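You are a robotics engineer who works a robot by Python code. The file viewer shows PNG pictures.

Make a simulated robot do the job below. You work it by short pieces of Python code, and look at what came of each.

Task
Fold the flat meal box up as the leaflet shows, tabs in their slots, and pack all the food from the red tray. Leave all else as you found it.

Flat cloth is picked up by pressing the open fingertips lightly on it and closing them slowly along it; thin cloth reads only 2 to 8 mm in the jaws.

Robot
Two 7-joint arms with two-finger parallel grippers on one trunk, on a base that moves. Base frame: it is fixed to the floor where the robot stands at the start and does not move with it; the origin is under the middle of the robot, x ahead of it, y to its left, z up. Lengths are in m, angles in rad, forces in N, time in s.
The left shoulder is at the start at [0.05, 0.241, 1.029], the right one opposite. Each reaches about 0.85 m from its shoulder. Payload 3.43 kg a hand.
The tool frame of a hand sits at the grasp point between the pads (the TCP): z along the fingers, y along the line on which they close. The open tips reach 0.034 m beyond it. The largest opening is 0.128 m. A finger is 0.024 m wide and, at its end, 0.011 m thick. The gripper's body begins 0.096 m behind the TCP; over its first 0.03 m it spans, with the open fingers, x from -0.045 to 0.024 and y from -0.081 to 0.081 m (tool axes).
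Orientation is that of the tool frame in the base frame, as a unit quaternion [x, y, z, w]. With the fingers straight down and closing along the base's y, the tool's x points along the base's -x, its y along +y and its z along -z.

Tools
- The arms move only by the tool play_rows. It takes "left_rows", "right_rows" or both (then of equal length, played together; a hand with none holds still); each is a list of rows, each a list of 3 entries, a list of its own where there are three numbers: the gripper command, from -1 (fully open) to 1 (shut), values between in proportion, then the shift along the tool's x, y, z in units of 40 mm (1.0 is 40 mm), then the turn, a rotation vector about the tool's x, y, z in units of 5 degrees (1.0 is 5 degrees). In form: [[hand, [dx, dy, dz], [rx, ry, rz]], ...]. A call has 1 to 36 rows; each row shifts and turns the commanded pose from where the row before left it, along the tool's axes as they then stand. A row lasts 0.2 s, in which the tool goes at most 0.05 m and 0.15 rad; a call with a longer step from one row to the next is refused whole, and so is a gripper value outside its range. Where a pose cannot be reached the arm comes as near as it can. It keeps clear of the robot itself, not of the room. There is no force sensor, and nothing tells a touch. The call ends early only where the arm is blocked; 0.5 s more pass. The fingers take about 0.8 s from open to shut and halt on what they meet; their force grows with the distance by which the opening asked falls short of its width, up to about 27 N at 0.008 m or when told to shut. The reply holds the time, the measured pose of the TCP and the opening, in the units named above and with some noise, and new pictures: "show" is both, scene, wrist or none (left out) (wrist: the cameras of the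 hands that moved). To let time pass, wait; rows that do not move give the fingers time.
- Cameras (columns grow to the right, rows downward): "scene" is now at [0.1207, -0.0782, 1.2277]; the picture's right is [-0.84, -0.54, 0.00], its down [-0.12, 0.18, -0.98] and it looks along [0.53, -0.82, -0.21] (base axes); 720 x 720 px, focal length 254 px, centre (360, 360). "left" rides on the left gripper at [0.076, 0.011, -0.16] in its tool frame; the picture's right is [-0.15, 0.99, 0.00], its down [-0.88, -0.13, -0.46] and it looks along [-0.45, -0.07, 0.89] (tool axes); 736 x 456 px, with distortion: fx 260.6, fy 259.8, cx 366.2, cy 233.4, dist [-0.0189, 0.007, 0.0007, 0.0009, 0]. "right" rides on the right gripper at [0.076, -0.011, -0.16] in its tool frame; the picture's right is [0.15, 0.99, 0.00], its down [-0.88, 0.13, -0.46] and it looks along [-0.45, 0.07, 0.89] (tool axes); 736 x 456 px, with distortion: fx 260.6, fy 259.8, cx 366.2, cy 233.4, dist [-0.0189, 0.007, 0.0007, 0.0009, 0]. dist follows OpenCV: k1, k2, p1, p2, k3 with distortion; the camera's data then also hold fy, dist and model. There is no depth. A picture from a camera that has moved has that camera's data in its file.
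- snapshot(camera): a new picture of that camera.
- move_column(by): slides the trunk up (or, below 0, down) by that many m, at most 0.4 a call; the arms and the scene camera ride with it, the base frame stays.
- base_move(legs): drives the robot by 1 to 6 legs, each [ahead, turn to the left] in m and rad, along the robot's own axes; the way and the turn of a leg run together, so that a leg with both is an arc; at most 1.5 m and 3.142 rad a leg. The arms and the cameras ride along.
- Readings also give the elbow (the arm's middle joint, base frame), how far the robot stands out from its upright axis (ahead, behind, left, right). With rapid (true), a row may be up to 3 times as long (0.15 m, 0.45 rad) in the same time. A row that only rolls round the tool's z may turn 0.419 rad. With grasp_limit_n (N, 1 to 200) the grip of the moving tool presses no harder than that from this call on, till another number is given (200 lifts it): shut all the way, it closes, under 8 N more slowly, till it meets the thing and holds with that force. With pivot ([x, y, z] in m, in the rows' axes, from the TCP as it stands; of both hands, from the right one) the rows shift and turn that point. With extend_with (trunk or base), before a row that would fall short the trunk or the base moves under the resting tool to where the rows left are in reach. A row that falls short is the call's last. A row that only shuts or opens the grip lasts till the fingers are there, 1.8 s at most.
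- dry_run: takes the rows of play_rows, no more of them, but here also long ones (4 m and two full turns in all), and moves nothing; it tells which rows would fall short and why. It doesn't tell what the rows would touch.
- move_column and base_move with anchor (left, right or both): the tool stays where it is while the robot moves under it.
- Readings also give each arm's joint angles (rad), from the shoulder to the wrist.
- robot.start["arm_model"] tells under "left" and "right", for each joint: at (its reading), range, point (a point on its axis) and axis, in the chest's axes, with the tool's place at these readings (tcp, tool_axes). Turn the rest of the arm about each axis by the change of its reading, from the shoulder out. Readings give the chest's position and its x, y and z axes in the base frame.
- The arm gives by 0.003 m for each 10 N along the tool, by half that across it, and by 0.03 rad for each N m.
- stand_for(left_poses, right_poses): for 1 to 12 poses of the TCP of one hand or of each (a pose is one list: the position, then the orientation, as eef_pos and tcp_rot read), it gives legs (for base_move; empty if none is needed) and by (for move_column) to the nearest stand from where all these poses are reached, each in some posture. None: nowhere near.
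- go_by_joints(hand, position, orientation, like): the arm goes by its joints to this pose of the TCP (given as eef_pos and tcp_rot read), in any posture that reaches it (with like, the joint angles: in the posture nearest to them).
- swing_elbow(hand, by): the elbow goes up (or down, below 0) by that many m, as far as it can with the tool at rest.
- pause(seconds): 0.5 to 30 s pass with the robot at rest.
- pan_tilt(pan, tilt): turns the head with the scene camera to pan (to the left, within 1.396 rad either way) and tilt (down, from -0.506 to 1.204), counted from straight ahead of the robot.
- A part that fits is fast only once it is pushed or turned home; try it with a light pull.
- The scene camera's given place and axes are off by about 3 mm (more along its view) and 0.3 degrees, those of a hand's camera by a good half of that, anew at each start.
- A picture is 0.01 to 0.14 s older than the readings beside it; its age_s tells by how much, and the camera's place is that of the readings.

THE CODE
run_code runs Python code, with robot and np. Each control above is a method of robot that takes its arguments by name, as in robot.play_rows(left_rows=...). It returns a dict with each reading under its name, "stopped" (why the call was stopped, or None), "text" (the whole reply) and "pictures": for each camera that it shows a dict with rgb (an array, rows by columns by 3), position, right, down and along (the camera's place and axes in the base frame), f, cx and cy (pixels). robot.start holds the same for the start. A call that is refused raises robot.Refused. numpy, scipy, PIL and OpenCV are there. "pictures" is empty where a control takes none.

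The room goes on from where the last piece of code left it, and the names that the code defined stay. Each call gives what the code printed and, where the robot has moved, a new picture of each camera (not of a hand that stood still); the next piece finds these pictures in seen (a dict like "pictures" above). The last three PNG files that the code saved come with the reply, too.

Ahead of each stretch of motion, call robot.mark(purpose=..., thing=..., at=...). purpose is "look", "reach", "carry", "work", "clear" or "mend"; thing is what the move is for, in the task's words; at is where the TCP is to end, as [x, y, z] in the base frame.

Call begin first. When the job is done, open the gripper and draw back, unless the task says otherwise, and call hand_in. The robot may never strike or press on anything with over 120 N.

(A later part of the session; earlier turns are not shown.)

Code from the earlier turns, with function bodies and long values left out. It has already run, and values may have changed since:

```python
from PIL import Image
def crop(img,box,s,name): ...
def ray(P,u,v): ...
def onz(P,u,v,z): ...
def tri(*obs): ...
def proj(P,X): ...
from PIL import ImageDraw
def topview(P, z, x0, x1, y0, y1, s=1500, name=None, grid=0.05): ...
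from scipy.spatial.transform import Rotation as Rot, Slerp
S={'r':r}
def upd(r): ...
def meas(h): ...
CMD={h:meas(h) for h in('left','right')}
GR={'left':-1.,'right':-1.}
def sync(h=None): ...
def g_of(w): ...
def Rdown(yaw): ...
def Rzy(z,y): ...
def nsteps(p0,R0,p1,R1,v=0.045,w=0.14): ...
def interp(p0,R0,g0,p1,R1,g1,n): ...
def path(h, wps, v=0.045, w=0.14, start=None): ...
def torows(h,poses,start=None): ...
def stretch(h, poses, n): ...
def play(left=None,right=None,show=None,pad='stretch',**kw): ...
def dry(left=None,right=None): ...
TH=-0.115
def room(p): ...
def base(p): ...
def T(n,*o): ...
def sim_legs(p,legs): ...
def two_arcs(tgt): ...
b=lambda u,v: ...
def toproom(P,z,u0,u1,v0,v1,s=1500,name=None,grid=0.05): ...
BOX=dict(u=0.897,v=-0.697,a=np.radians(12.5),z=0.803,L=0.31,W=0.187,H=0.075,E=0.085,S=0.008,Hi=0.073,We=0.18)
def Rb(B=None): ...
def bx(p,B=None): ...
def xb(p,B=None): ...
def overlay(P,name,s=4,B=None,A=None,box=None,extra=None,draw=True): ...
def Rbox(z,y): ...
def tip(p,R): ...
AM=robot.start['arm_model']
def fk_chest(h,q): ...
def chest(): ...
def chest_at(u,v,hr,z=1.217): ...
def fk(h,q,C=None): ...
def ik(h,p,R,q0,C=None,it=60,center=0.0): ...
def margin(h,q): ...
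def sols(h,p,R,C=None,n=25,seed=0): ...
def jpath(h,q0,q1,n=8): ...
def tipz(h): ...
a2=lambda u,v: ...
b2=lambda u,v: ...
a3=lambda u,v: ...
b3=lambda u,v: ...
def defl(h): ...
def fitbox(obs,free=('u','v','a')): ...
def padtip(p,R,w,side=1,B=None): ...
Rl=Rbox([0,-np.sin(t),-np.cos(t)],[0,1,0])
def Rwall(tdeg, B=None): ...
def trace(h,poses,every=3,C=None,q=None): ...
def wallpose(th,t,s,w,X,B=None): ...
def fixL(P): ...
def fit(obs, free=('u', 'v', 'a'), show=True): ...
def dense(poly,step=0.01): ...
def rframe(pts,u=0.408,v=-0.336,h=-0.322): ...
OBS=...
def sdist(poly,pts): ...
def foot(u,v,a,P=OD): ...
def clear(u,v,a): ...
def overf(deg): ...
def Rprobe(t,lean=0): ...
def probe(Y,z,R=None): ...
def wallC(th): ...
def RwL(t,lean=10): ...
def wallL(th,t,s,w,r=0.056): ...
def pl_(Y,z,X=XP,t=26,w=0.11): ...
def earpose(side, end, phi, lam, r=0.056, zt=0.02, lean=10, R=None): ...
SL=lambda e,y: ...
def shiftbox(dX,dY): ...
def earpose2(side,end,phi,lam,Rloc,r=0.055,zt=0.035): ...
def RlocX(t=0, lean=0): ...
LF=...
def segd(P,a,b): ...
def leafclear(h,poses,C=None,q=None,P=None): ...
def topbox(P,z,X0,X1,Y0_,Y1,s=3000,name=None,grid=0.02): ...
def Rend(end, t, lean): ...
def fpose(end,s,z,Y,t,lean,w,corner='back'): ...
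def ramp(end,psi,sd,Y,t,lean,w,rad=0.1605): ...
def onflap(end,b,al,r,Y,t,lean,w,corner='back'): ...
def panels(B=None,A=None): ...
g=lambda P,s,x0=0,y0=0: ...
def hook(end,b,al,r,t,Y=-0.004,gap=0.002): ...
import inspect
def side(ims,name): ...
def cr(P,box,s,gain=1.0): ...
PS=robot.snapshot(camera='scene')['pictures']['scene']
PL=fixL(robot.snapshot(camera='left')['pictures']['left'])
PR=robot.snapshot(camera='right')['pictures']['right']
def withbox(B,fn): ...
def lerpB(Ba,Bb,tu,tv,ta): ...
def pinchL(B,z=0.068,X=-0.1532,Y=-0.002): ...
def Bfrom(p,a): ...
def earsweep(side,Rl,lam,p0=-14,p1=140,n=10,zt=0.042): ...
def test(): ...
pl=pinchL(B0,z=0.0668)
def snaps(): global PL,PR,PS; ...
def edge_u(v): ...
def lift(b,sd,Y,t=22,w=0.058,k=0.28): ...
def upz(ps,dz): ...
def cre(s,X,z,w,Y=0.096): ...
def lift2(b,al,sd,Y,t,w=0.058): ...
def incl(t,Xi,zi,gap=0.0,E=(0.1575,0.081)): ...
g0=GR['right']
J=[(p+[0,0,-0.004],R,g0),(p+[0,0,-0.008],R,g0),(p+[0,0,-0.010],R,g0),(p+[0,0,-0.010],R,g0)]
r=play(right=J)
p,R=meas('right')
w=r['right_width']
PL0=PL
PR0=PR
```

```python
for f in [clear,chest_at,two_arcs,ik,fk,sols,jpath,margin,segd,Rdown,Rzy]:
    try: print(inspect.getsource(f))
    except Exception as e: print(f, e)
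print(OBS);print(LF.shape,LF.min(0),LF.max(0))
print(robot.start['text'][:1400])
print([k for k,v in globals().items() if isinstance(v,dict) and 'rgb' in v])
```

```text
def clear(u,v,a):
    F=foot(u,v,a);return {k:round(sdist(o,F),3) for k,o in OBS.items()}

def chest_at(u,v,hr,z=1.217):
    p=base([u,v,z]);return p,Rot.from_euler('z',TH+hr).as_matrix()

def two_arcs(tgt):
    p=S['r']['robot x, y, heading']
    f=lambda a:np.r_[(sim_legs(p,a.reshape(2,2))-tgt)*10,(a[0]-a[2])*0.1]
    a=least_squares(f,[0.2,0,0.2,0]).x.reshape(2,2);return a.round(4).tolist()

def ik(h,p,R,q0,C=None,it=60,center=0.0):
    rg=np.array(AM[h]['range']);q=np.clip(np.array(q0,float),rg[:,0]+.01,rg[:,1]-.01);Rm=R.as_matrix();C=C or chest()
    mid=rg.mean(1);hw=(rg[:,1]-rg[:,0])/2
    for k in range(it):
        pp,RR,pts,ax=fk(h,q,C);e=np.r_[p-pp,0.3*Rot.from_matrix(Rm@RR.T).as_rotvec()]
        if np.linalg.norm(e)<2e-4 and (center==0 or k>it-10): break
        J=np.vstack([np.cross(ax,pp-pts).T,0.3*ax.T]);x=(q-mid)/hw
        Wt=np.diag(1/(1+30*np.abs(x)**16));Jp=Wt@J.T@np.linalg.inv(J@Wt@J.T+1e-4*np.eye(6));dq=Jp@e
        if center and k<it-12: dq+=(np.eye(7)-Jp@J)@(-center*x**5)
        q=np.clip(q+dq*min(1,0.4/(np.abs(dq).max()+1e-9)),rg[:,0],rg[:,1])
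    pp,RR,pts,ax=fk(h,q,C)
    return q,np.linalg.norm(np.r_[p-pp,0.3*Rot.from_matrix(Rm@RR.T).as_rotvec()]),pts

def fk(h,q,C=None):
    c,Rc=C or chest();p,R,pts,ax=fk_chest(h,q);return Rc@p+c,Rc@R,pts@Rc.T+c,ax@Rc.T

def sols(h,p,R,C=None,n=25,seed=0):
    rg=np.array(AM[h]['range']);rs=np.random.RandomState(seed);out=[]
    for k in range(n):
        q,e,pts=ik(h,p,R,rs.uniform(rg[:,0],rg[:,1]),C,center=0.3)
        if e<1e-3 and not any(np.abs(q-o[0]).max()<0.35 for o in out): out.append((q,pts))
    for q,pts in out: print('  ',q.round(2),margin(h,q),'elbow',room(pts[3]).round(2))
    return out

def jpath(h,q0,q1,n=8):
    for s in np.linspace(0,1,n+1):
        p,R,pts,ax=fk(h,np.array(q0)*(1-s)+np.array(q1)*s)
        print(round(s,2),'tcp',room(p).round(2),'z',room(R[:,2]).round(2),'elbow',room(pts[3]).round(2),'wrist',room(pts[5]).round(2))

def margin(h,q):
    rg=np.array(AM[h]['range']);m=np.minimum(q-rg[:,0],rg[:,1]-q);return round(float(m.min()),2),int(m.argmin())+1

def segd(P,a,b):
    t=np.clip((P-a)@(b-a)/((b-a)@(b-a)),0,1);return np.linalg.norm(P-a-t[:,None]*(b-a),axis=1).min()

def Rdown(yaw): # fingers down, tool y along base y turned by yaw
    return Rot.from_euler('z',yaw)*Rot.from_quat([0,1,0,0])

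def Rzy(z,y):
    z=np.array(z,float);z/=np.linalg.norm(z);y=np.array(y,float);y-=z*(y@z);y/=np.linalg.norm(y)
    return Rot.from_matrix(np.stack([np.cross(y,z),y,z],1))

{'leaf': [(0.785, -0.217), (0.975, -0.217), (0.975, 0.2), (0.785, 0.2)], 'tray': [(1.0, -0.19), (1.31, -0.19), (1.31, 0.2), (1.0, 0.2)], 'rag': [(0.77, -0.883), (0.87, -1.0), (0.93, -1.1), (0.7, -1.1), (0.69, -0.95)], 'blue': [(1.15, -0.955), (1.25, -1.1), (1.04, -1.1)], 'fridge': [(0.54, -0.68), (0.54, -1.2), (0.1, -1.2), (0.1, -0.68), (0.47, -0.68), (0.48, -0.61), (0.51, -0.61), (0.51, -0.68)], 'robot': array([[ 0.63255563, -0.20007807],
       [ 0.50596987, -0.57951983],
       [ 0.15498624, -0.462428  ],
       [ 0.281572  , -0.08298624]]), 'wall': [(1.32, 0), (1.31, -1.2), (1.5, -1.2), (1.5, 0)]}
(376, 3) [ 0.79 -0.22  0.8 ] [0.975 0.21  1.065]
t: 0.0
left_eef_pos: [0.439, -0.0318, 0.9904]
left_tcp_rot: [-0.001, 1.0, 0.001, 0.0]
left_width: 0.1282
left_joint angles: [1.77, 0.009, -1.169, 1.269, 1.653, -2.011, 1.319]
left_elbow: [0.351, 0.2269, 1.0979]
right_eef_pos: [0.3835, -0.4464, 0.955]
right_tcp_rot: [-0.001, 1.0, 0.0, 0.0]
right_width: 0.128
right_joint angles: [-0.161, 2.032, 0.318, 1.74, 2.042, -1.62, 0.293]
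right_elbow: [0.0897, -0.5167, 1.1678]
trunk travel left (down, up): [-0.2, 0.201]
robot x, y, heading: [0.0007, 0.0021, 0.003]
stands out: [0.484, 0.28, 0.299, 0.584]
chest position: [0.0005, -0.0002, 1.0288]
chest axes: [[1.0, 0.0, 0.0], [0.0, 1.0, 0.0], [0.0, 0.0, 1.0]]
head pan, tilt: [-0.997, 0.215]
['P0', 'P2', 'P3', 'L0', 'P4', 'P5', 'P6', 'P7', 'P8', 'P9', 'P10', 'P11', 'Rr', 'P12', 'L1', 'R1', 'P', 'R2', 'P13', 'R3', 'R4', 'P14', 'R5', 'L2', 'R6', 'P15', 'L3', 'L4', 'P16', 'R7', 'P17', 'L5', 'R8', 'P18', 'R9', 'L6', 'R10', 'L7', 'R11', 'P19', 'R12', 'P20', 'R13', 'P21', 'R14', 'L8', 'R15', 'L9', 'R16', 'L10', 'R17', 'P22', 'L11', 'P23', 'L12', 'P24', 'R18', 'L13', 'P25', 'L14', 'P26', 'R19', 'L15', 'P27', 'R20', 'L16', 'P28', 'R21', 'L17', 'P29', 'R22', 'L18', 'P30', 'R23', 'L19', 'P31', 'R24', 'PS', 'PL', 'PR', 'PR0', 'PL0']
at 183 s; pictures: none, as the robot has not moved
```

```python
pics={k:v for k,v in globals().items() if isinstance(v,dict) and 'rgb' in v}
cs=np.array([base([u,v,z]) for u in(1.0,1.31) for v in(-0.19,0.2) for z in(0.8,0.93)])
rows=[]
for k,P_ in pics.items():
    o=np.array(P_['position']);d=cs-o
    if ((d@np.array(P_['along']))<0.03).any(): continue
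    uv=proj(P_,cs);h,w=P_['rgb'].shape[:2]
    b=(int(max(0,uv[:,0].min())),int(max(0,uv[:,1].min())),int(min(w,uv[:,0].max())),int(min(h,uv[:,1].max())))
    if b[2]-b[0]<15 or b[3]-b[1]<15: continue
    a=np.asarray(P_['rgb'])[b[1]:b[3],b[0]:b[2]].astype(int);red=((a[...,0]>1.9*a[...,1])&(a[...,0]>1.9*a[...,2])&(a[...,0]>70)).sum()
    rows.append((red,k,b,room(o).round(2)))
rows.sort(key=lambda x:-x[0])
sheet=Image.new('RGB',(1600,1200));d=ImageDraw.Draw(sheet)
for i,(red,k,b,o) in enumerate(rows[:16]):
    print(red,k,b,o);im=Image.fromarray(np.asarray(pics[k]['rgb'])).crop(b);s=min(395/im.width,295/im.height);im=im.resize((int(im.width*s),int(im.height*s)),Image.BICUBIC);sheet.paste(im,(400*(i%4),300*(i//4)));d.text((400*(i%4)+3,300*(i//4)+3),k,fill=(255,255,0))
sheet.save('t.png')
```

```text
4638 R1 (624, 288, 736, 456) [ 0.56 -0.68  1.16]
4587 L12 (512, 299, 736, 456) [ 0.81 -0.43  1.03]
2970 R17 (523, 393, 736, 456) [ 0.83 -0.66  0.99]
2937 R23 (524, 393, 736, 456) [ 0.82 -0.66  1.  ]
2926 R20 (524, 393, 736, 456) [ 0.82 -0.66  1.  ]
2922 R24 (522, 394, 736, 456) [ 0.82 -0.66  0.99]
2919 R16 (522, 392, 736, 456) [ 0.83 -0.66  1.  ]
2866 R15 (522, 394, 736, 456) [ 0.82 -0.66  1.  ]
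2847 R22 (524, 393, 736, 456) [ 0.82 -0.66  1.  ]
2802 R21 (524, 393, 736, 456) [ 0.82 -0.66  1.  ]
2533 L18 (516, 327, 736, 456) [ 0.75 -0.4   1.05]
2520 R7 (571, 378, 736, 456) [ 0.76 -0.93  1.12]
2498 L19 (511, 319, 736, 456) [ 0.76 -0.42  1.03]
2439 L15 (523, 325, 736, 456) [ 0.75 -0.37  1.07]
2285 L1 (404, 146, 676, 371) [ 0.74 -0.15  1.29]
2110 R2 (481, 293, 736, 413) [ 0.71 -0.75  1.09]
at 183 s; pictures: t.png
```

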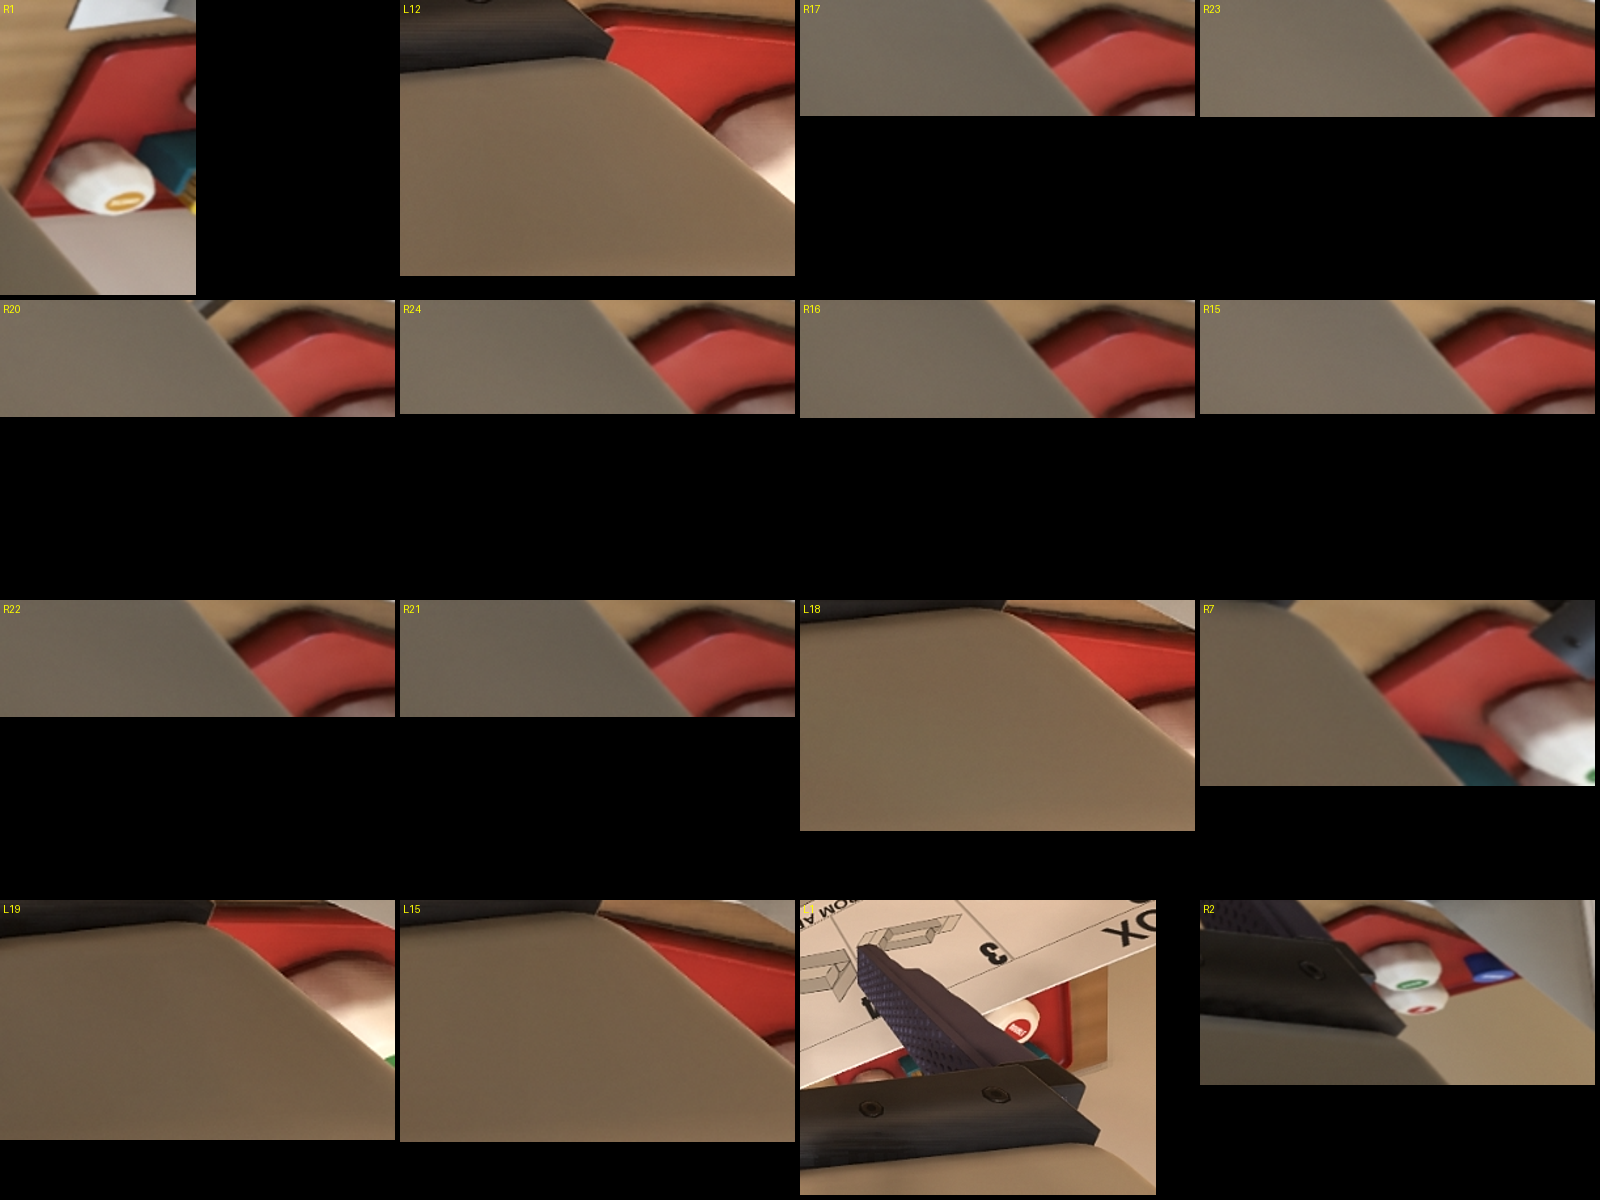

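```python
print(AM['left']['range'],AM['right']['range'])
import itertools
def Pz(u,v,z,yaw=0): 
    R=Rdown(TH+yaw);return list(map(float,base([u,v,z])))+list(map(float,R.as_quat()))
for poses in ([Pz(1.25,-0.13,0.845),Pz(1.26,0.13,0.87),Pz(1.09,-0.03,0.845),Pz(0.92,-0.42,0.85)],[Pz(1.25,-0.13,0.845)],[Pz(1.26,0.13,0.87)]):
    try:
        t=robot.stand_for(left_poses=poses);print({k:v for k,v in t.items() if k not in('pictures',)} if isinstance(t,dict) else t)
        if isinstance(t,dict) and t.get('legs'):
            e=sim_legs(S['r']['robot x, y, heading'],np.array(t['legs']));print('-> room',room([e[0],e[1],0]),e[2]-TH)
    except Exception as e: print(e)
```

```text
[[-1.15192, 2.96706], [-0.40143, 2.56563], [-2.56563, 2.56563], [0.03491, 2.51327], [-2.86234, 2.86234], [-2.00713, 2.00713], [-3.00197, 3.00197]] [[-1.15192, 2.96706], [-0.40143, 2.56563], [-2.56563, 2.56563], [0.03491, 2.51327], [-2.86234, 2.86234], [-2.00713, 2.00713], [-3.00197, 3.00197]]
{'stopped': None, 'text': 'legs: None\nby: None', 'legs': None, 'by': None}
{'stopped': None, 'text': 'legs: [[0.0, 1.293], [1.092, 0.0], [0.0, -2.864]]\nby: -0.1', 'legs': [[0.0, 1.293], [1.092, 0.0], [0.0, -2.864]], 'by': -0.1}
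-> room [1.0246 0.5652 0.    ] -1.893
{'stopped': None, 'text': 'legs: [[0.0, 1.36], [1.0738, 0.0], [0.0, -2.407]]\nby: 0.0', 'legs': [[0.0, 1.36], [1.0738, 0.0], [0.0, -2.407]], 'by': 0.0}
-> room [0.9536 0.5888 0.    ] -1.369
at 183 s; pictures: scene
```

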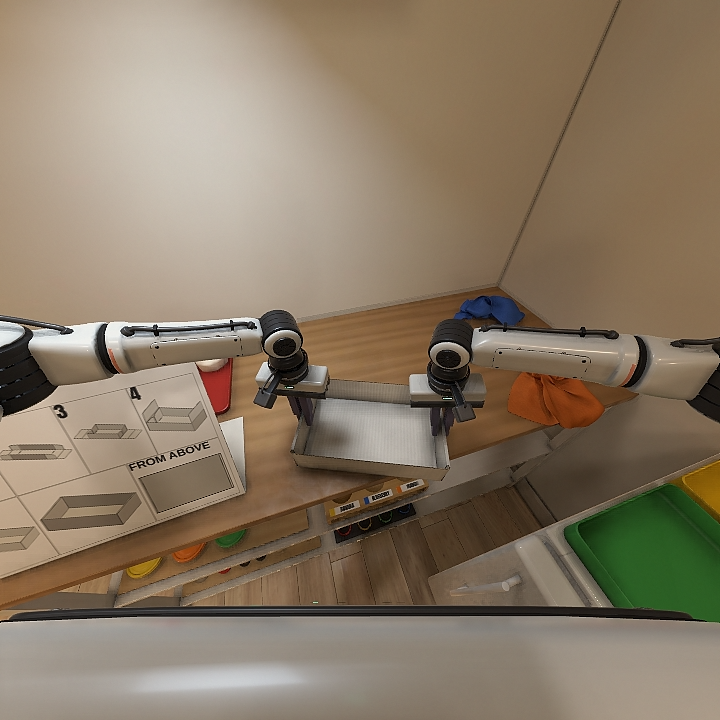

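```python
def Rroom(z,y): return Rot.from_euler('z',TH)*Rzy(z,y)
def Rlean(t,az=0.0,yaw=0.0):
    # fingers lean toward azimuth az (room) by t deg; closing along v turned by yaw; camera toward the robot (-u) for yaw 0
    t,az,yaw=np.radians([t,az,yaw]);return Rot.from_euler('z',TH)*Rot.from_rotvec(t*np.array([np.sin(az),-np.cos(az),0]))*Rot.from_euler('z',yaw)*Rot.from_quat([0,1,0,0])
def P7(p,R): return list(map(float,base(p)))+list(map(float,R.as_quat()))
print(room(Rlean(20).apply([0,0,1])),room(Rlean(20).apply([1,0,0])))
for t in(10,15,20,25,30):
    poses=[P7([1.25,-0.13,0.845],Rlean(t,-10)),P7([1.26,0.13,0.87],Rlean(t,10)),P7([1.09,-0.03,0.845],Rlean(0)),P7([0.92,-0.42,0.85],Rlean(0))]
    o=robot.stand_for(left_poses=poses)
    if o['legs'] is not None:
        e=sim_legs(S['r']['robot x, y, heading'],np.array(o['legs']));print(t,o['legs'],o['by'],'-> room',room([e[0],e[1],0]),e[2]-TH)
    else: print(t,None)
```

```text
[ 0.342   0.     -0.9397] [-0.9397 -0.     -0.342 ]
10 [[0.0, -1.326], [-0.3092, 0.0], [0.0, 0.279]] -0.1 -> room [ 0.432  -0.0279  0.    ] -1.369
15 [[0.0, -1.326], [-0.3092, 0.0], [0.0, 0.279]] -0.1 -> room [ 0.432  -0.0279  0.    ] -1.369
20 [[0.0, -1.326], [-0.3092, 0.0], [0.0, 0.279]] -0.1 -> room [ 0.432  -0.0279  0.    ] -1.369
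25 [[0.0, -1.326], [-0.3092, 0.0], [0.0, 0.279]] -0.1 -> room [ 0.432  -0.0279  0.    ] -1.369
30 [[0.0, -1.571], [-0.075, 0.0], [0.0, 1.047]] -0.1 -> room [ 0.4319 -0.265   0.    ] -0.8460000000000001
at 183 s; pictures: scene
```

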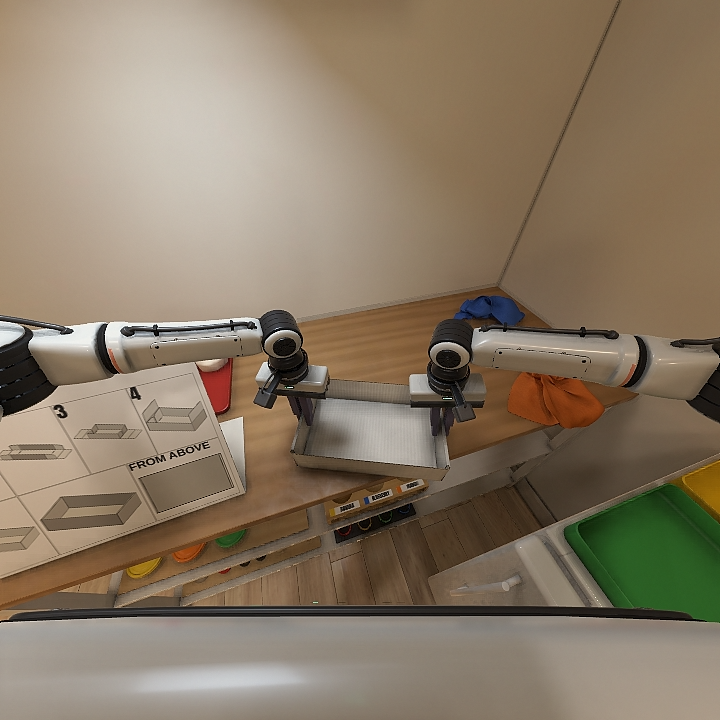

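```python
Rv=Rb()*RlocX(0)
p,R=CMD['right']
J=[(p+[0,0,0.004],R,g_of(0.018)),fpose(1,0.1445-0.155,0.032,0.001,-4,0,0.024,'pad'),fpose(1,0.1415-0.155,0.030,0.001,0,0,0.026,'pad'),fpose(1,0.1415-0.155,0.030,0.001,0,0,0.026,'pad')]
robot.mark(purpose='work',thing='check that the right tabs hold',at=list(map(float,J[-1][0])))
r=play(right=J)
PL0=PL;PR0=PR;snaps()
crop(PR,(250,20,736,380),2.6,'r.png');side([cr(PL0,(0,160,120,310),5.5,1.2),cr(PL,(0,160,120,310),5.5,1.2)],'l.png')
```

```text
right at [ 0.6811 -0.7305  0.8657] err [-0.8  0.4  0.2] mm [ 0.2 -0.2 -0.2] deg w 0.0261 q [1.335, 0.742, -1.646, 1.827, 1.342, -1.386, 1.213]
at 184 s; pictures: scene, right, r.png, l.png
```

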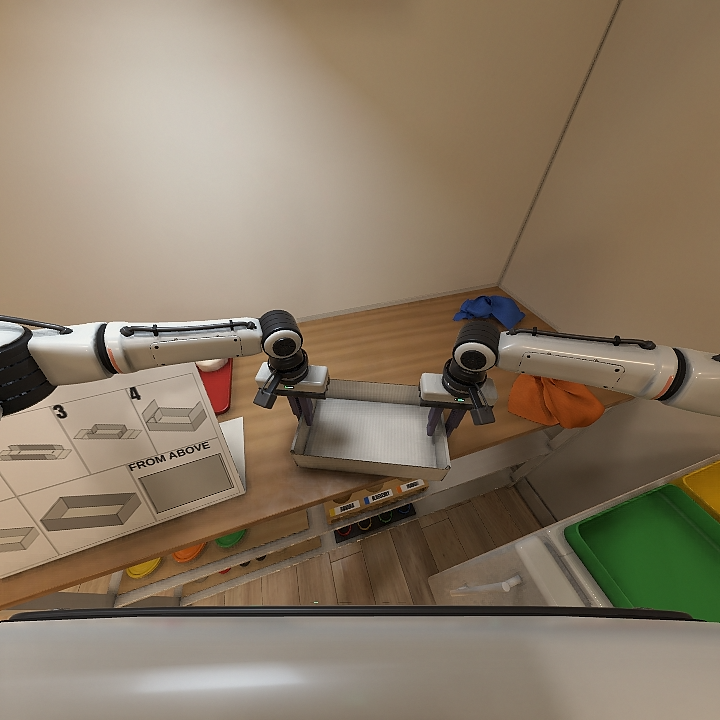

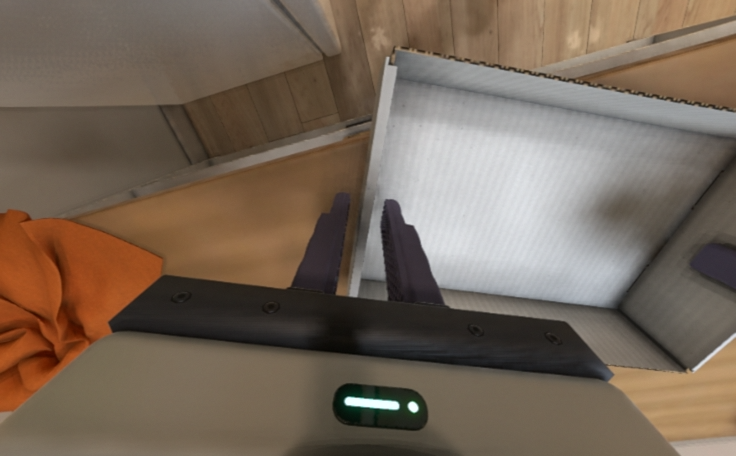

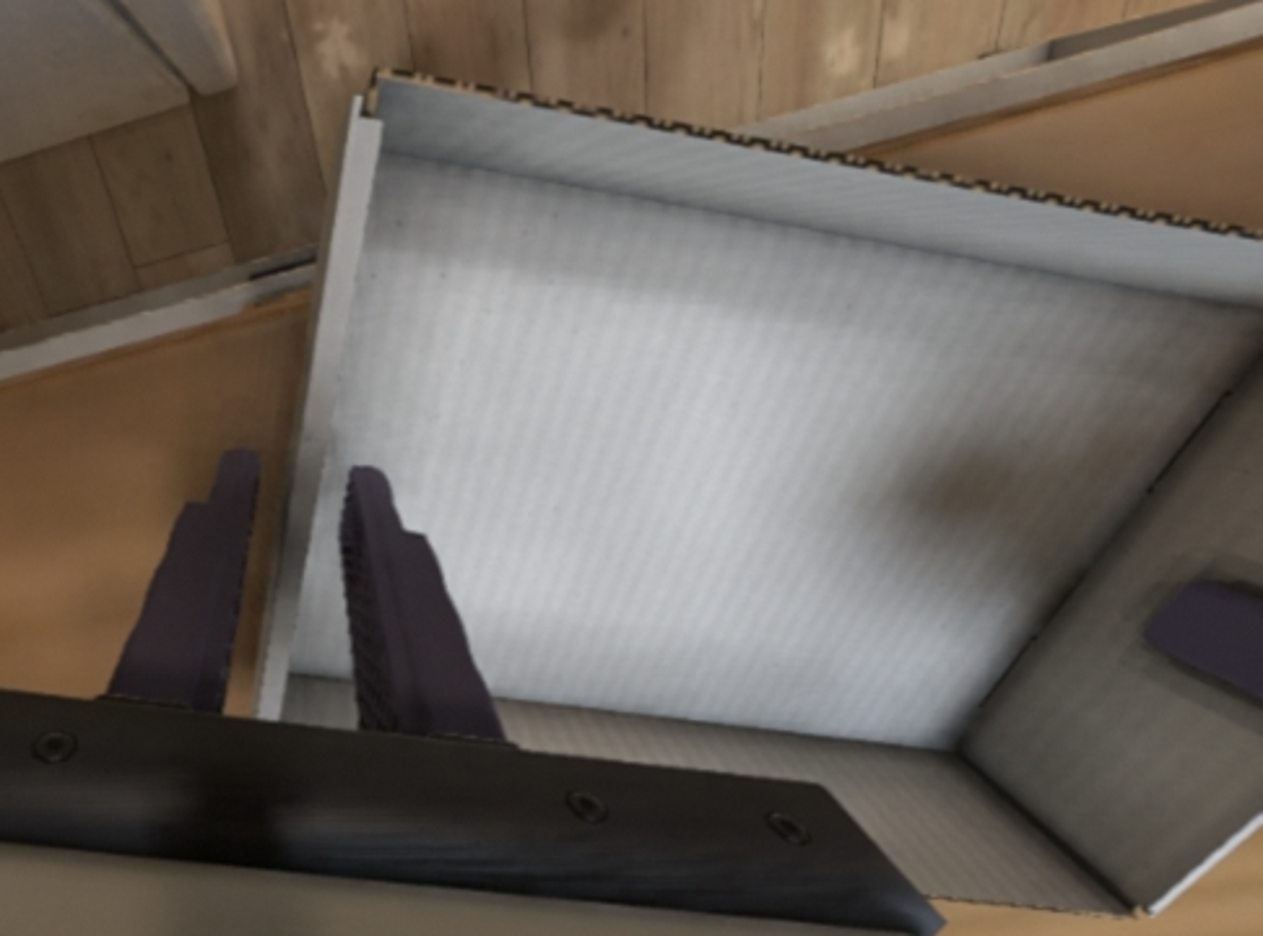

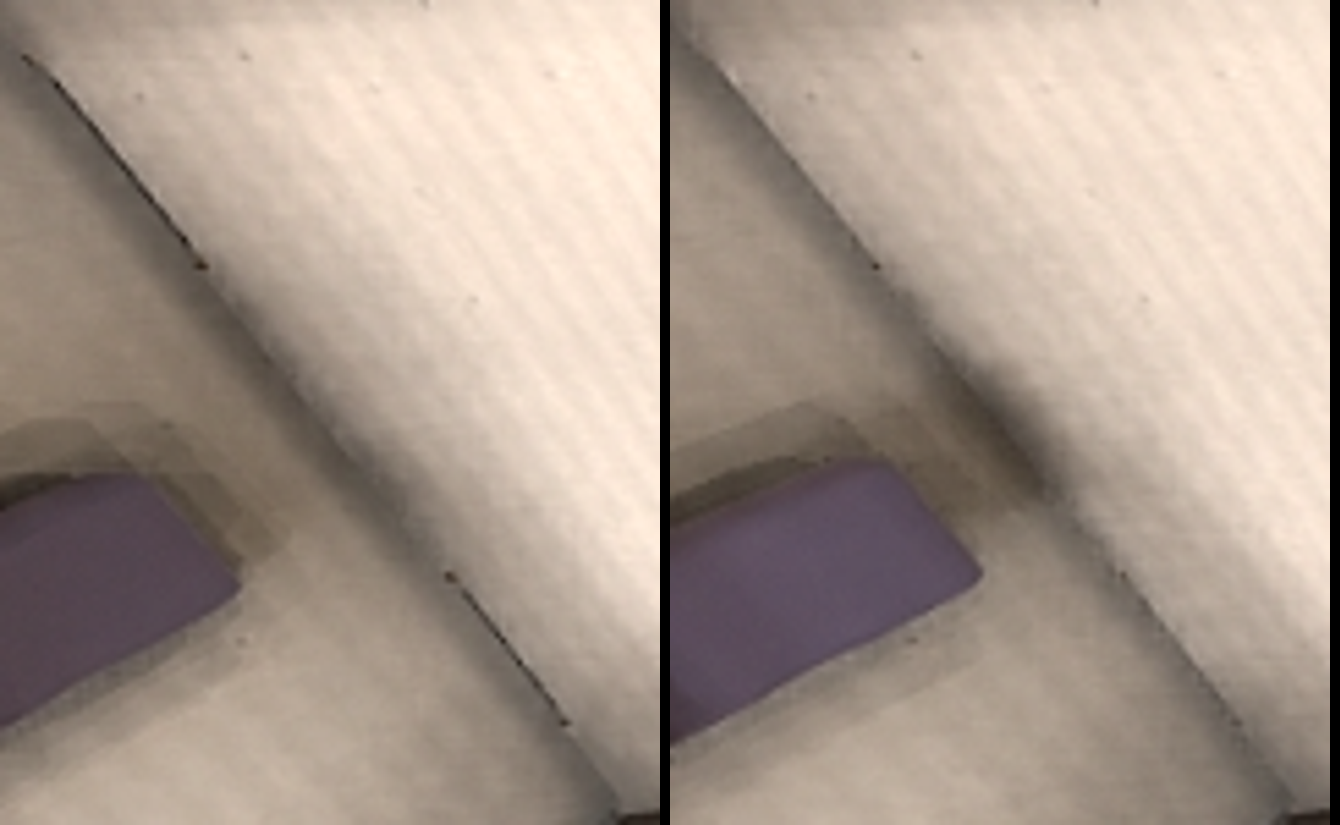

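```python
pR=tip([0.1548,0.001,0.030],Rv)
pL=CMD['left'][0]+[0,0,0.003]+Rb().apply([0.003,0,0]);RL=CMD['left'][1]
robot.mark(purpose='work',thing='check that the left tabs are home',at=list(map(float,pL)))
r=play(left=[(CMD['left'][0]+[0,0,0.003],RL,g_of(0.012)),(pL,RL,g_of(0.026)),(pL,RL,g_of(0.026))])
PR0=PR;snaps()
side([cr(PR0,(610,150,736,320),5.2,1.9),cr(PR,(610,150,736,320),5.2,1.9)],'r.png');crop(PL,(0,20,420,400),2.6,'l.png')
```

```text
left at [ 0.8354 -0.466   0.8677] err [1.8 0.8 0.2] mm [-0.1  0.  -0.1] deg w 0.0257 q [1.422, 0.539, -1.737, 1.662, 1.421, -1.34, 1.033]
at 185 s; pictures: scene, left, r.png, l.png
```

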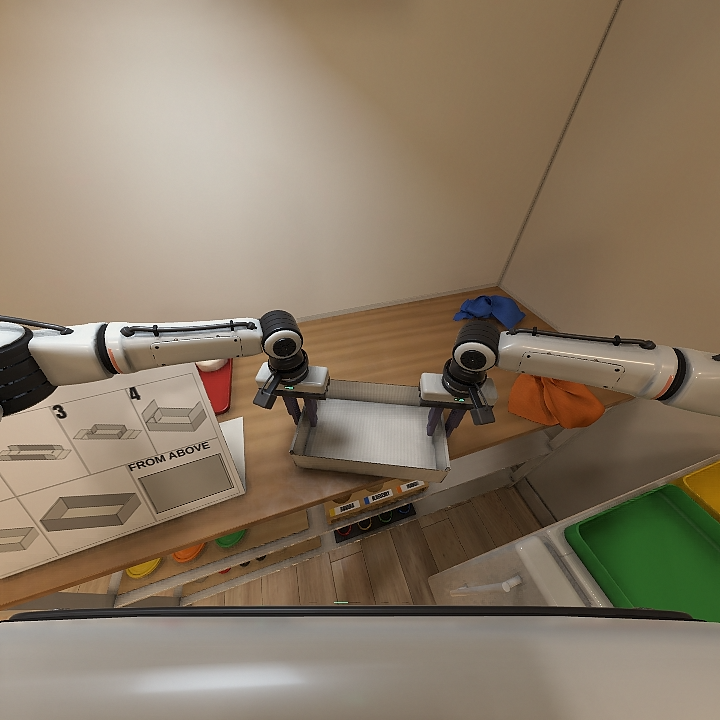

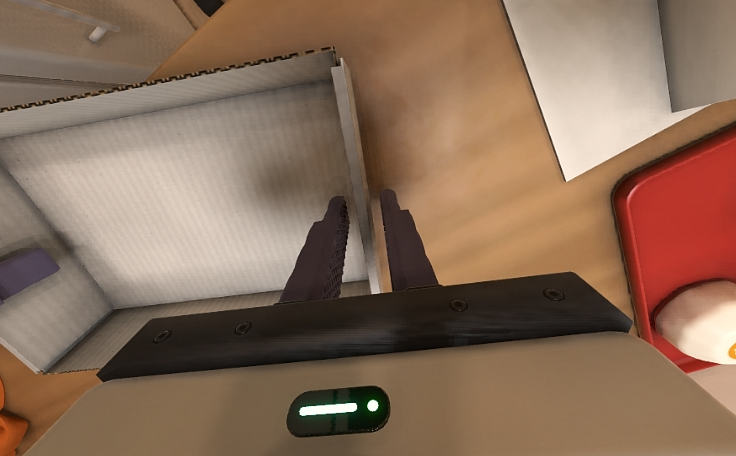

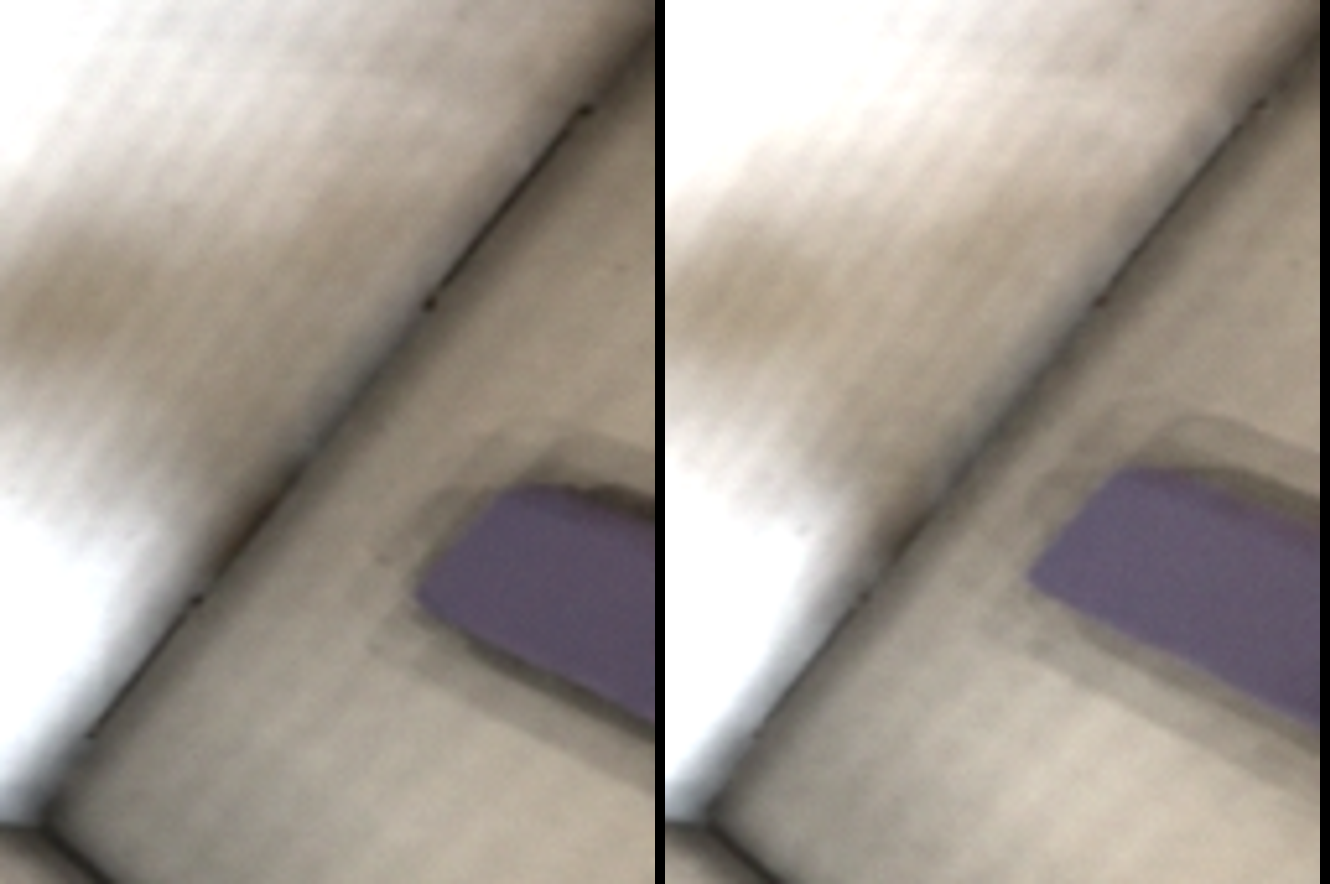

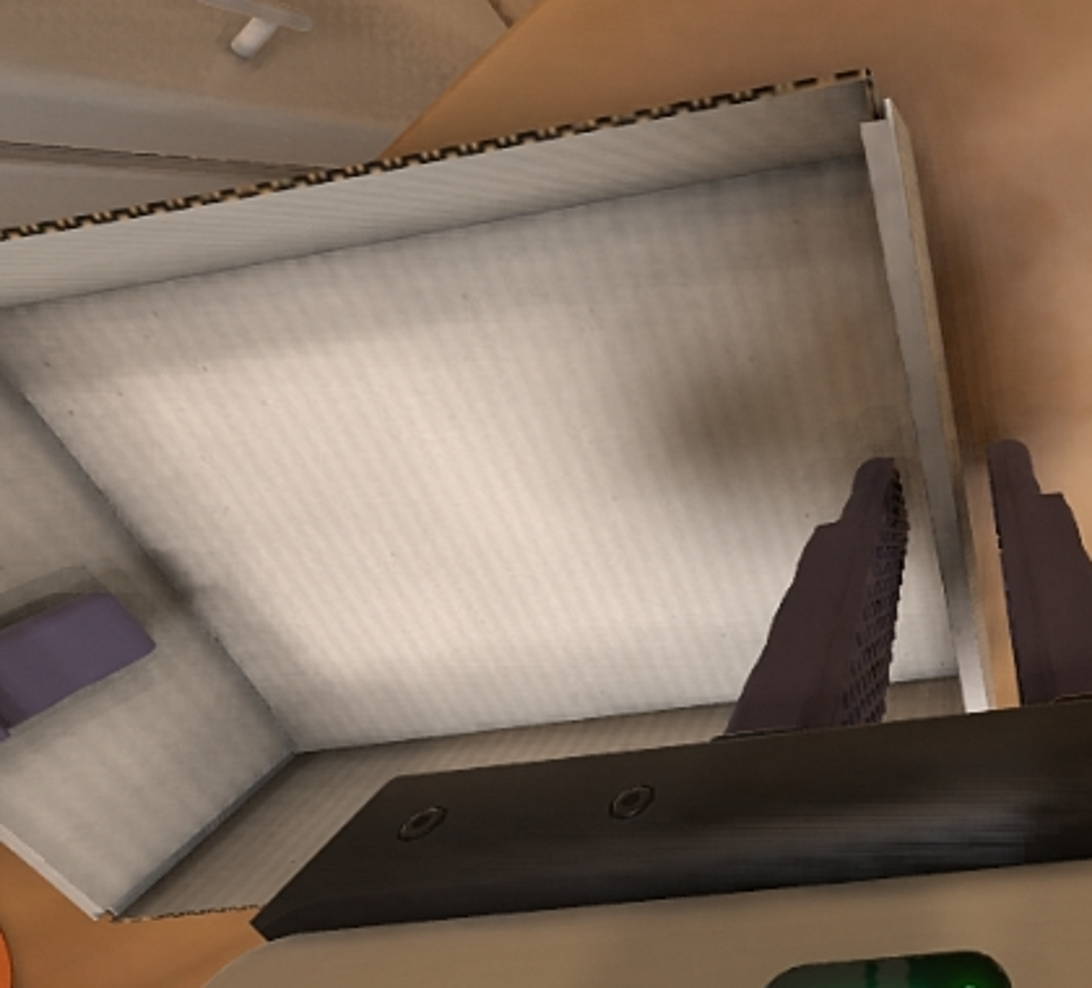

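```python
def topL(z,X=-0.1528,t=-7): return fpose(-1,-X-0.155,z,-0.001,t,0,0.026,'pad')
pL,RL=CMD['left']
Lp=[(pL+[0,0,0.028],RL,g_of(0.026)),topL(0.092,-0.141,-4),topL(0.091),topL(0.083),topL(0.0765),topL(0.0765)]
for p,R,g_ in Lp: print([xb(p+R.apply([0,s*0.013,0.034])) for s in(1,-1)])
Rp=[(pR,Rv,g_of(0.016)),(pR,Rv,g_of(0.003))]
dry(Lp,None)
robot.mark(purpose='work',thing='top of the left inner wall, pressed home',at=list(map(float,Lp[-1][0])))
r=play(left=Lp,right=Rp,pad='hold')
p,R=meas('left');print(xb(p+R.apply([0,-0.013,0.034])),xb(meas('right')[0]))
PR0=PR;snaps()
side([cr(PR0,(610,150,736,320),5.2,1.9),cr(PR,(610,150,736,320),5.2,1.9)],'r.png');crop(PL,(250,20,480,330),3.5,'l.png')
```

```text
[array([-0.163 , -0.0034,  0.06  ]), array([-0.137 , -0.0038,  0.06  ])]
[array([-0.1669, -0.001 ,  0.0938]), array([-0.141, -0.001,  0.092])]
[array([-0.1786, -0.001 ,  0.0942]), array([-0.1528, -0.001 ,  0.091 ])]
[array([-0.1786, -0.001 ,  0.0862]), array([-0.1528, -0.001 ,  0.083 ])]
[array([-0.1786, -0.001 ,  0.0797]), array([-0.1528, -0.001 ,  0.0765])]
[array([-0.1786, -0.001 ,  0.0797]), array([-0.1528, -0.001 ,  0.0765])]
left every row is in reach
left at [ 0.8433 -0.4602  0.9155] err [ 1.5 -2.   2.2] mm [-0.2  0.2 -0. ] deg w 0.0259 q [1.534, 0.499, -1.737, 1.676, 1.463, -1.496, 1.093]
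right at [ 0.683  -0.733   0.8652] err [ 1.2 -1.9 -0.3] mm [ 0.2 -0.1 -0.2] deg w 0.0062 q [1.337, 0.744, -1.646, 1.824, 1.344, -1.388, 1.21]
[-0.1517  0.0013  0.0787] [0.1558 0.003  0.0637]
at 187 s; pictures: scene, right, left, r.png, l.png
```

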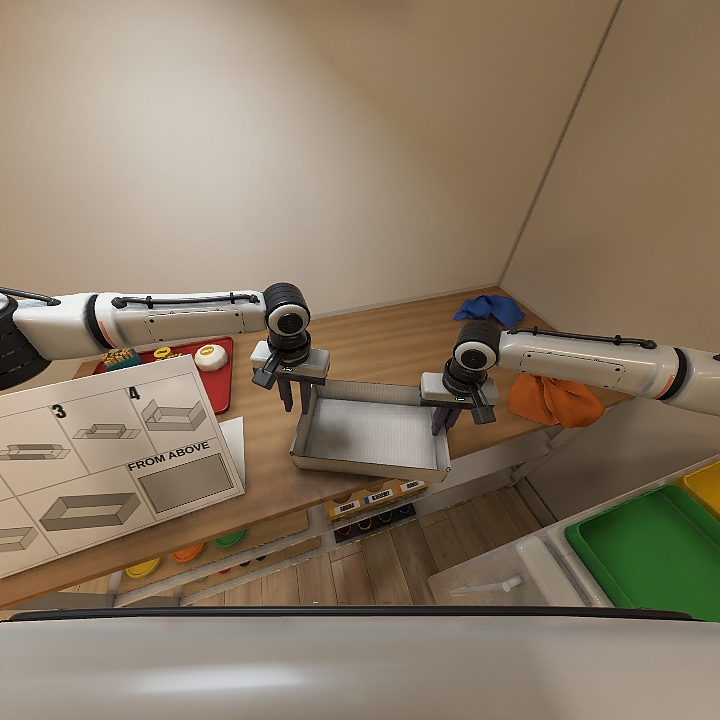

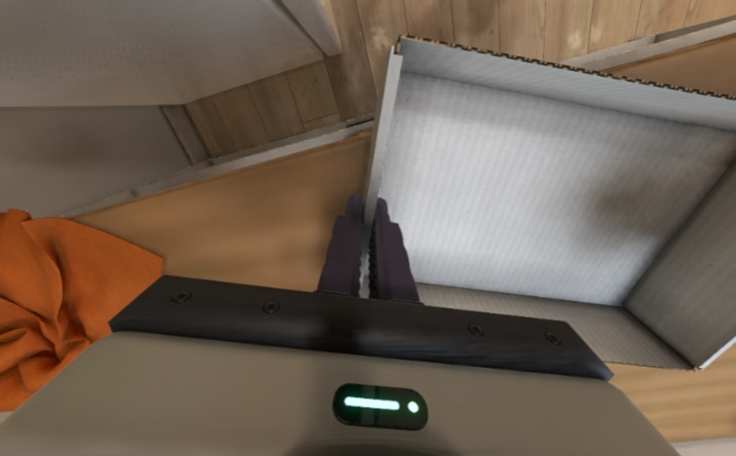

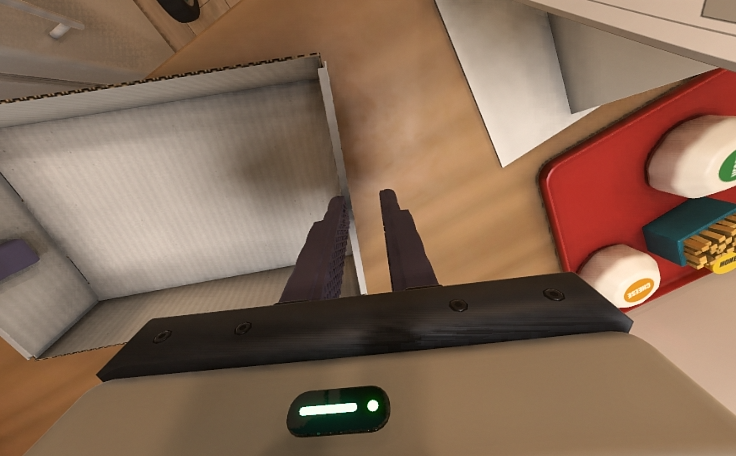

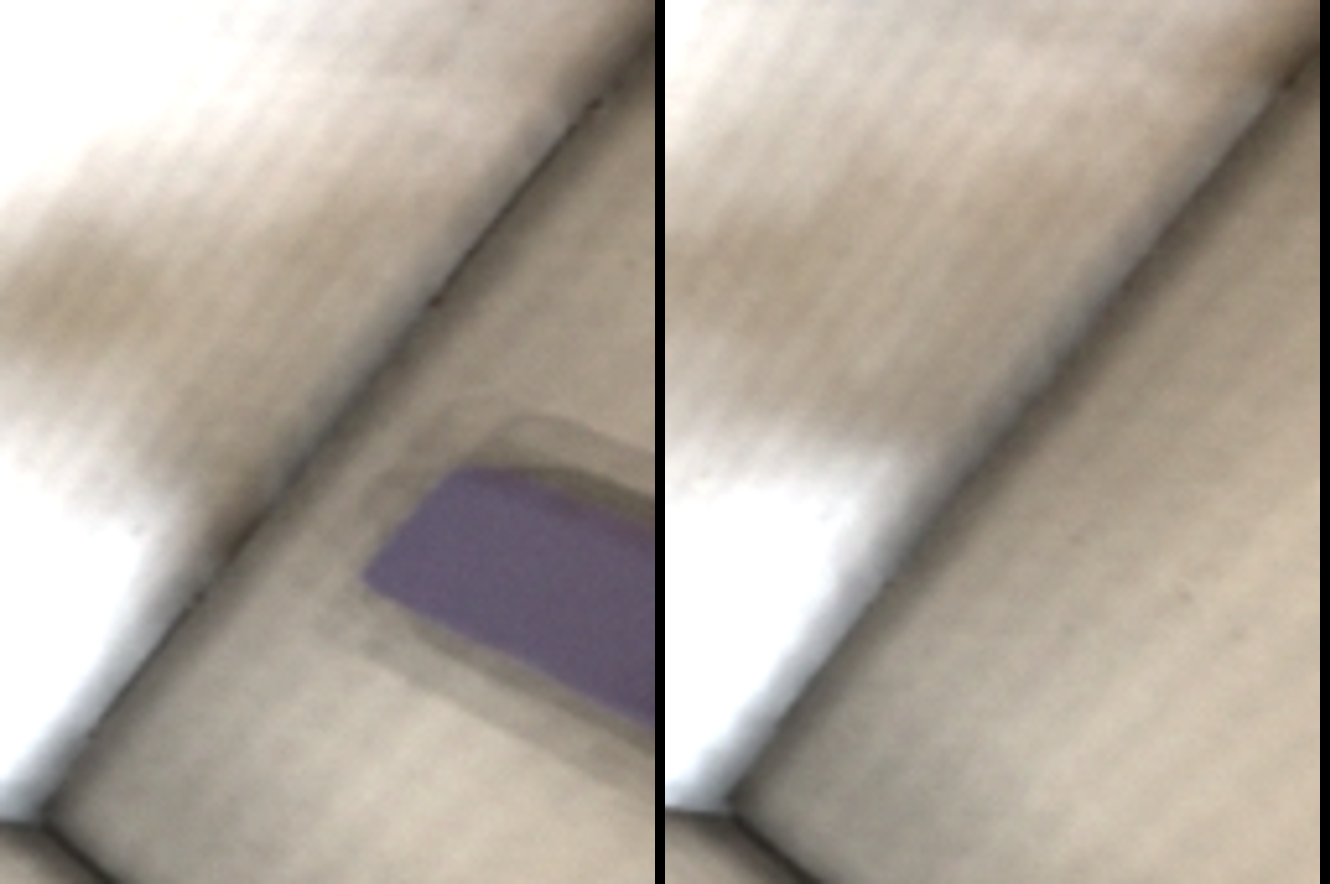

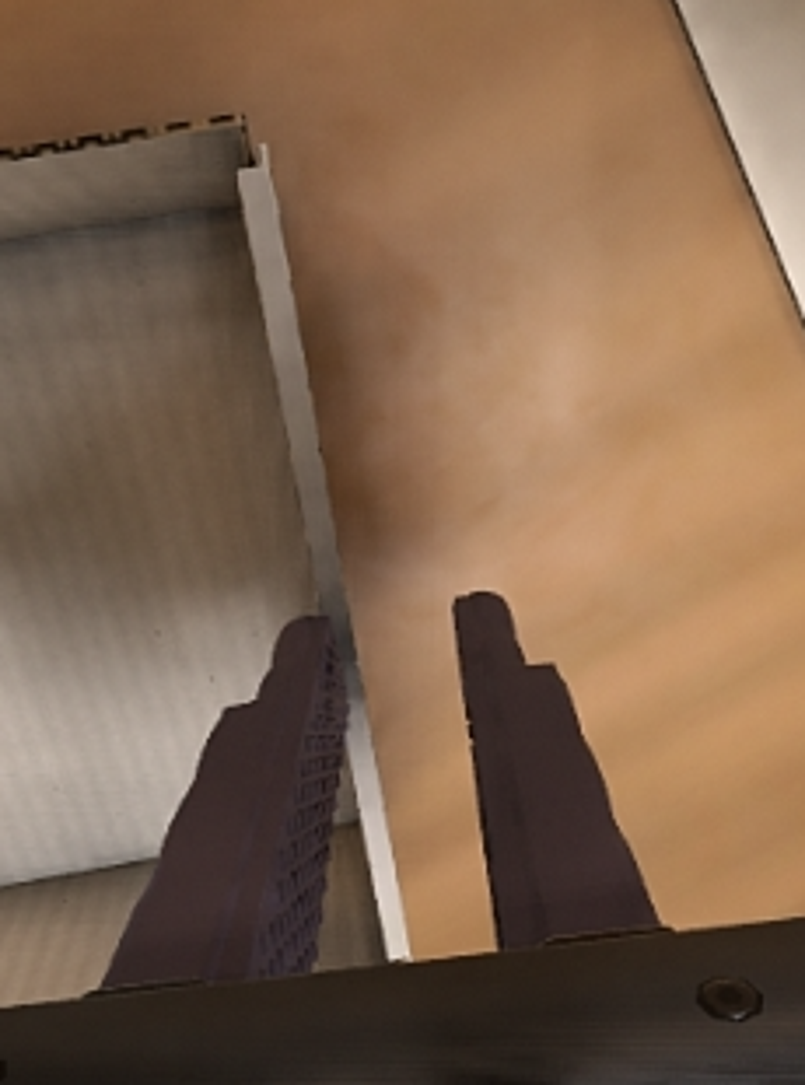

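```python
PLa,PSa=PL,PS
Bs=dict(BOX);Bf=dict(BOX,u=0.895,v=-0.445,a=0.0)
relp=xb(CMD['right'][0]);relR=Rb().inv()*CMD['right'][1];gr_=GR['right']
def hold(B,dz=0): return (bx(relp+[0,0,dz],B),Rb(B)*relR,gr_)
n=8;RS=[]
for i in range(1,n+1):
    t=i/n;t=0.5*t+0.5*t*t*(3-2*t);B=lerpB(Bs,Bf,t,t,t);RS.append(hold(B,0.0015 if i<n else 0))
    print(room(bx([-0.157,0.1,0],B))[:2].round(3),room(bx([-0.157,-0.1,0],B))[:2].round(3))
def rob(p,z): 
    x,y,h=S['r']['robot x, y, heading'];return np.array([x+p[0]*np.cos(h)-p[1]*np.sin(h),y+p[0]*np.sin(h)+p[1]*np.cos(h),z])
pe,Re,_=RS[-1]
RP=[(pe,Re,g_of(0.03)),(pe,Re,g_of(0.03))]
hd=S['r']['robot x, y, heading'][2]
RP+=path('right',[(pe+[0,0,0.07],Re,g_of(0.03),0.035),(rob([0.44,-0.10],1.10),Rdown(hd+0.5),-1.0)],start=RP[-1])
q=trace('right',RS+RP,3)
_,_,pts,_=fk('right',q);c=np.array(S['r']['chest position']);print('elbow radius',np.linalg.norm((pts[3]-c)[:2]),'dir',np.arctan2(*(room(pts[3])-room(c))[[1,0]]))
pl,Rl,gl_=CMD['left']
SV=(base([1.04,-0.05,1.13]),Rlean(15),-1.0)
LP=path('left',[(pl+[0,0,0.035],Rl,gl_),(base([0.97,-0.35,1.04]),Rlean(3,0,-18),-0.2),(base([1.02,-0.25,1.12]),Rlean(9,0,-9),-1.0),SV])
q=trace('left',LP,2);leafclear('left',LP);print(len(LP),len(RS),len(RP))
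Cf=chest_at(0.432,-0.03,-1.40);q2,e,pts=ik('left',SV[0],SV[1],q,Cf);print(q2.round(2),e,room(pts[3]))
```

```text
[ 0.981 -0.394] [ 0.796 -0.318]
[ 0.984 -0.379] [ 0.796 -0.313]
[ 0.987 -0.361] [ 0.795 -0.307]
[ 0.99  -0.343] [ 0.794 -0.301]
[ 0.992 -0.325] [ 0.794 -0.296]
[ 0.994 -0.31 ] [ 0.794 -0.292]
[ 0.994 -0.297] [ 0.795 -0.29 ]
[ 0.995 -0.288] [ 0.795 -0.288]
0 [ 1.35  0.71 -1.64  1.79  1.35 -1.4   1.17] 0.0 (0.61, 6) elb [ 0.55 -0.84  1.16] wr [ 0.77 -0.64  1.1 ]
3 [ 1.36  0.54 -1.64  1.55  1.4  -1.4   0.92] 0.0 (0.61, 6) elb [ 0.59 -0.8   1.16] wr [ 0.83 -0.63  1.1 ]
6 [ 1.38  0.34 -1.63  1.26  1.43 -1.4   0.64] 0.0 (0.61, 6) elb [ 0.63 -0.76  1.16] wr [ 0.88 -0.6   1.1 ]
9 [ 1.37  0.3  -1.62  1.18  1.44 -1.4   0.58] 0.0 (0.61, 6) elb [ 0.64 -0.75  1.16] wr [ 0.9 -0.6  1.1]
12 [ 1.54  0.38 -1.56  1.38  1.54 -1.57  0.65] 0.0 (0.44, 6) elb [ 0.63 -0.77  1.21] wr [ 0.88 -0.59  1.2 ]
15 [ 1.72  0.47 -1.49  1.65  1.72 -1.71  0.73] 0.0 (0.3, 6) elb [ 0.61 -0.79  1.26] wr [ 0.81 -0.58  1.3 ]
16 [ 1.79  0.49 -1.47  1.71  1.8  -1.74  0.75] 0.0 (0.26, 6) elb [ 0.6  -0.79  1.28] wr [ 0.79 -0.57  1.34]
elbow radius 0.492513998460958 dir -1.1714761818235655
Traceback (most recent call last):
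  File "code116", line 17, in <module>
    pl,Rl,gl_=CMD['left']
    ^^^^^^^^^
ValueError: not enough values to unpack (expected 3, got 2)
at 187 s; pictures: none, as the robot has not moved
```

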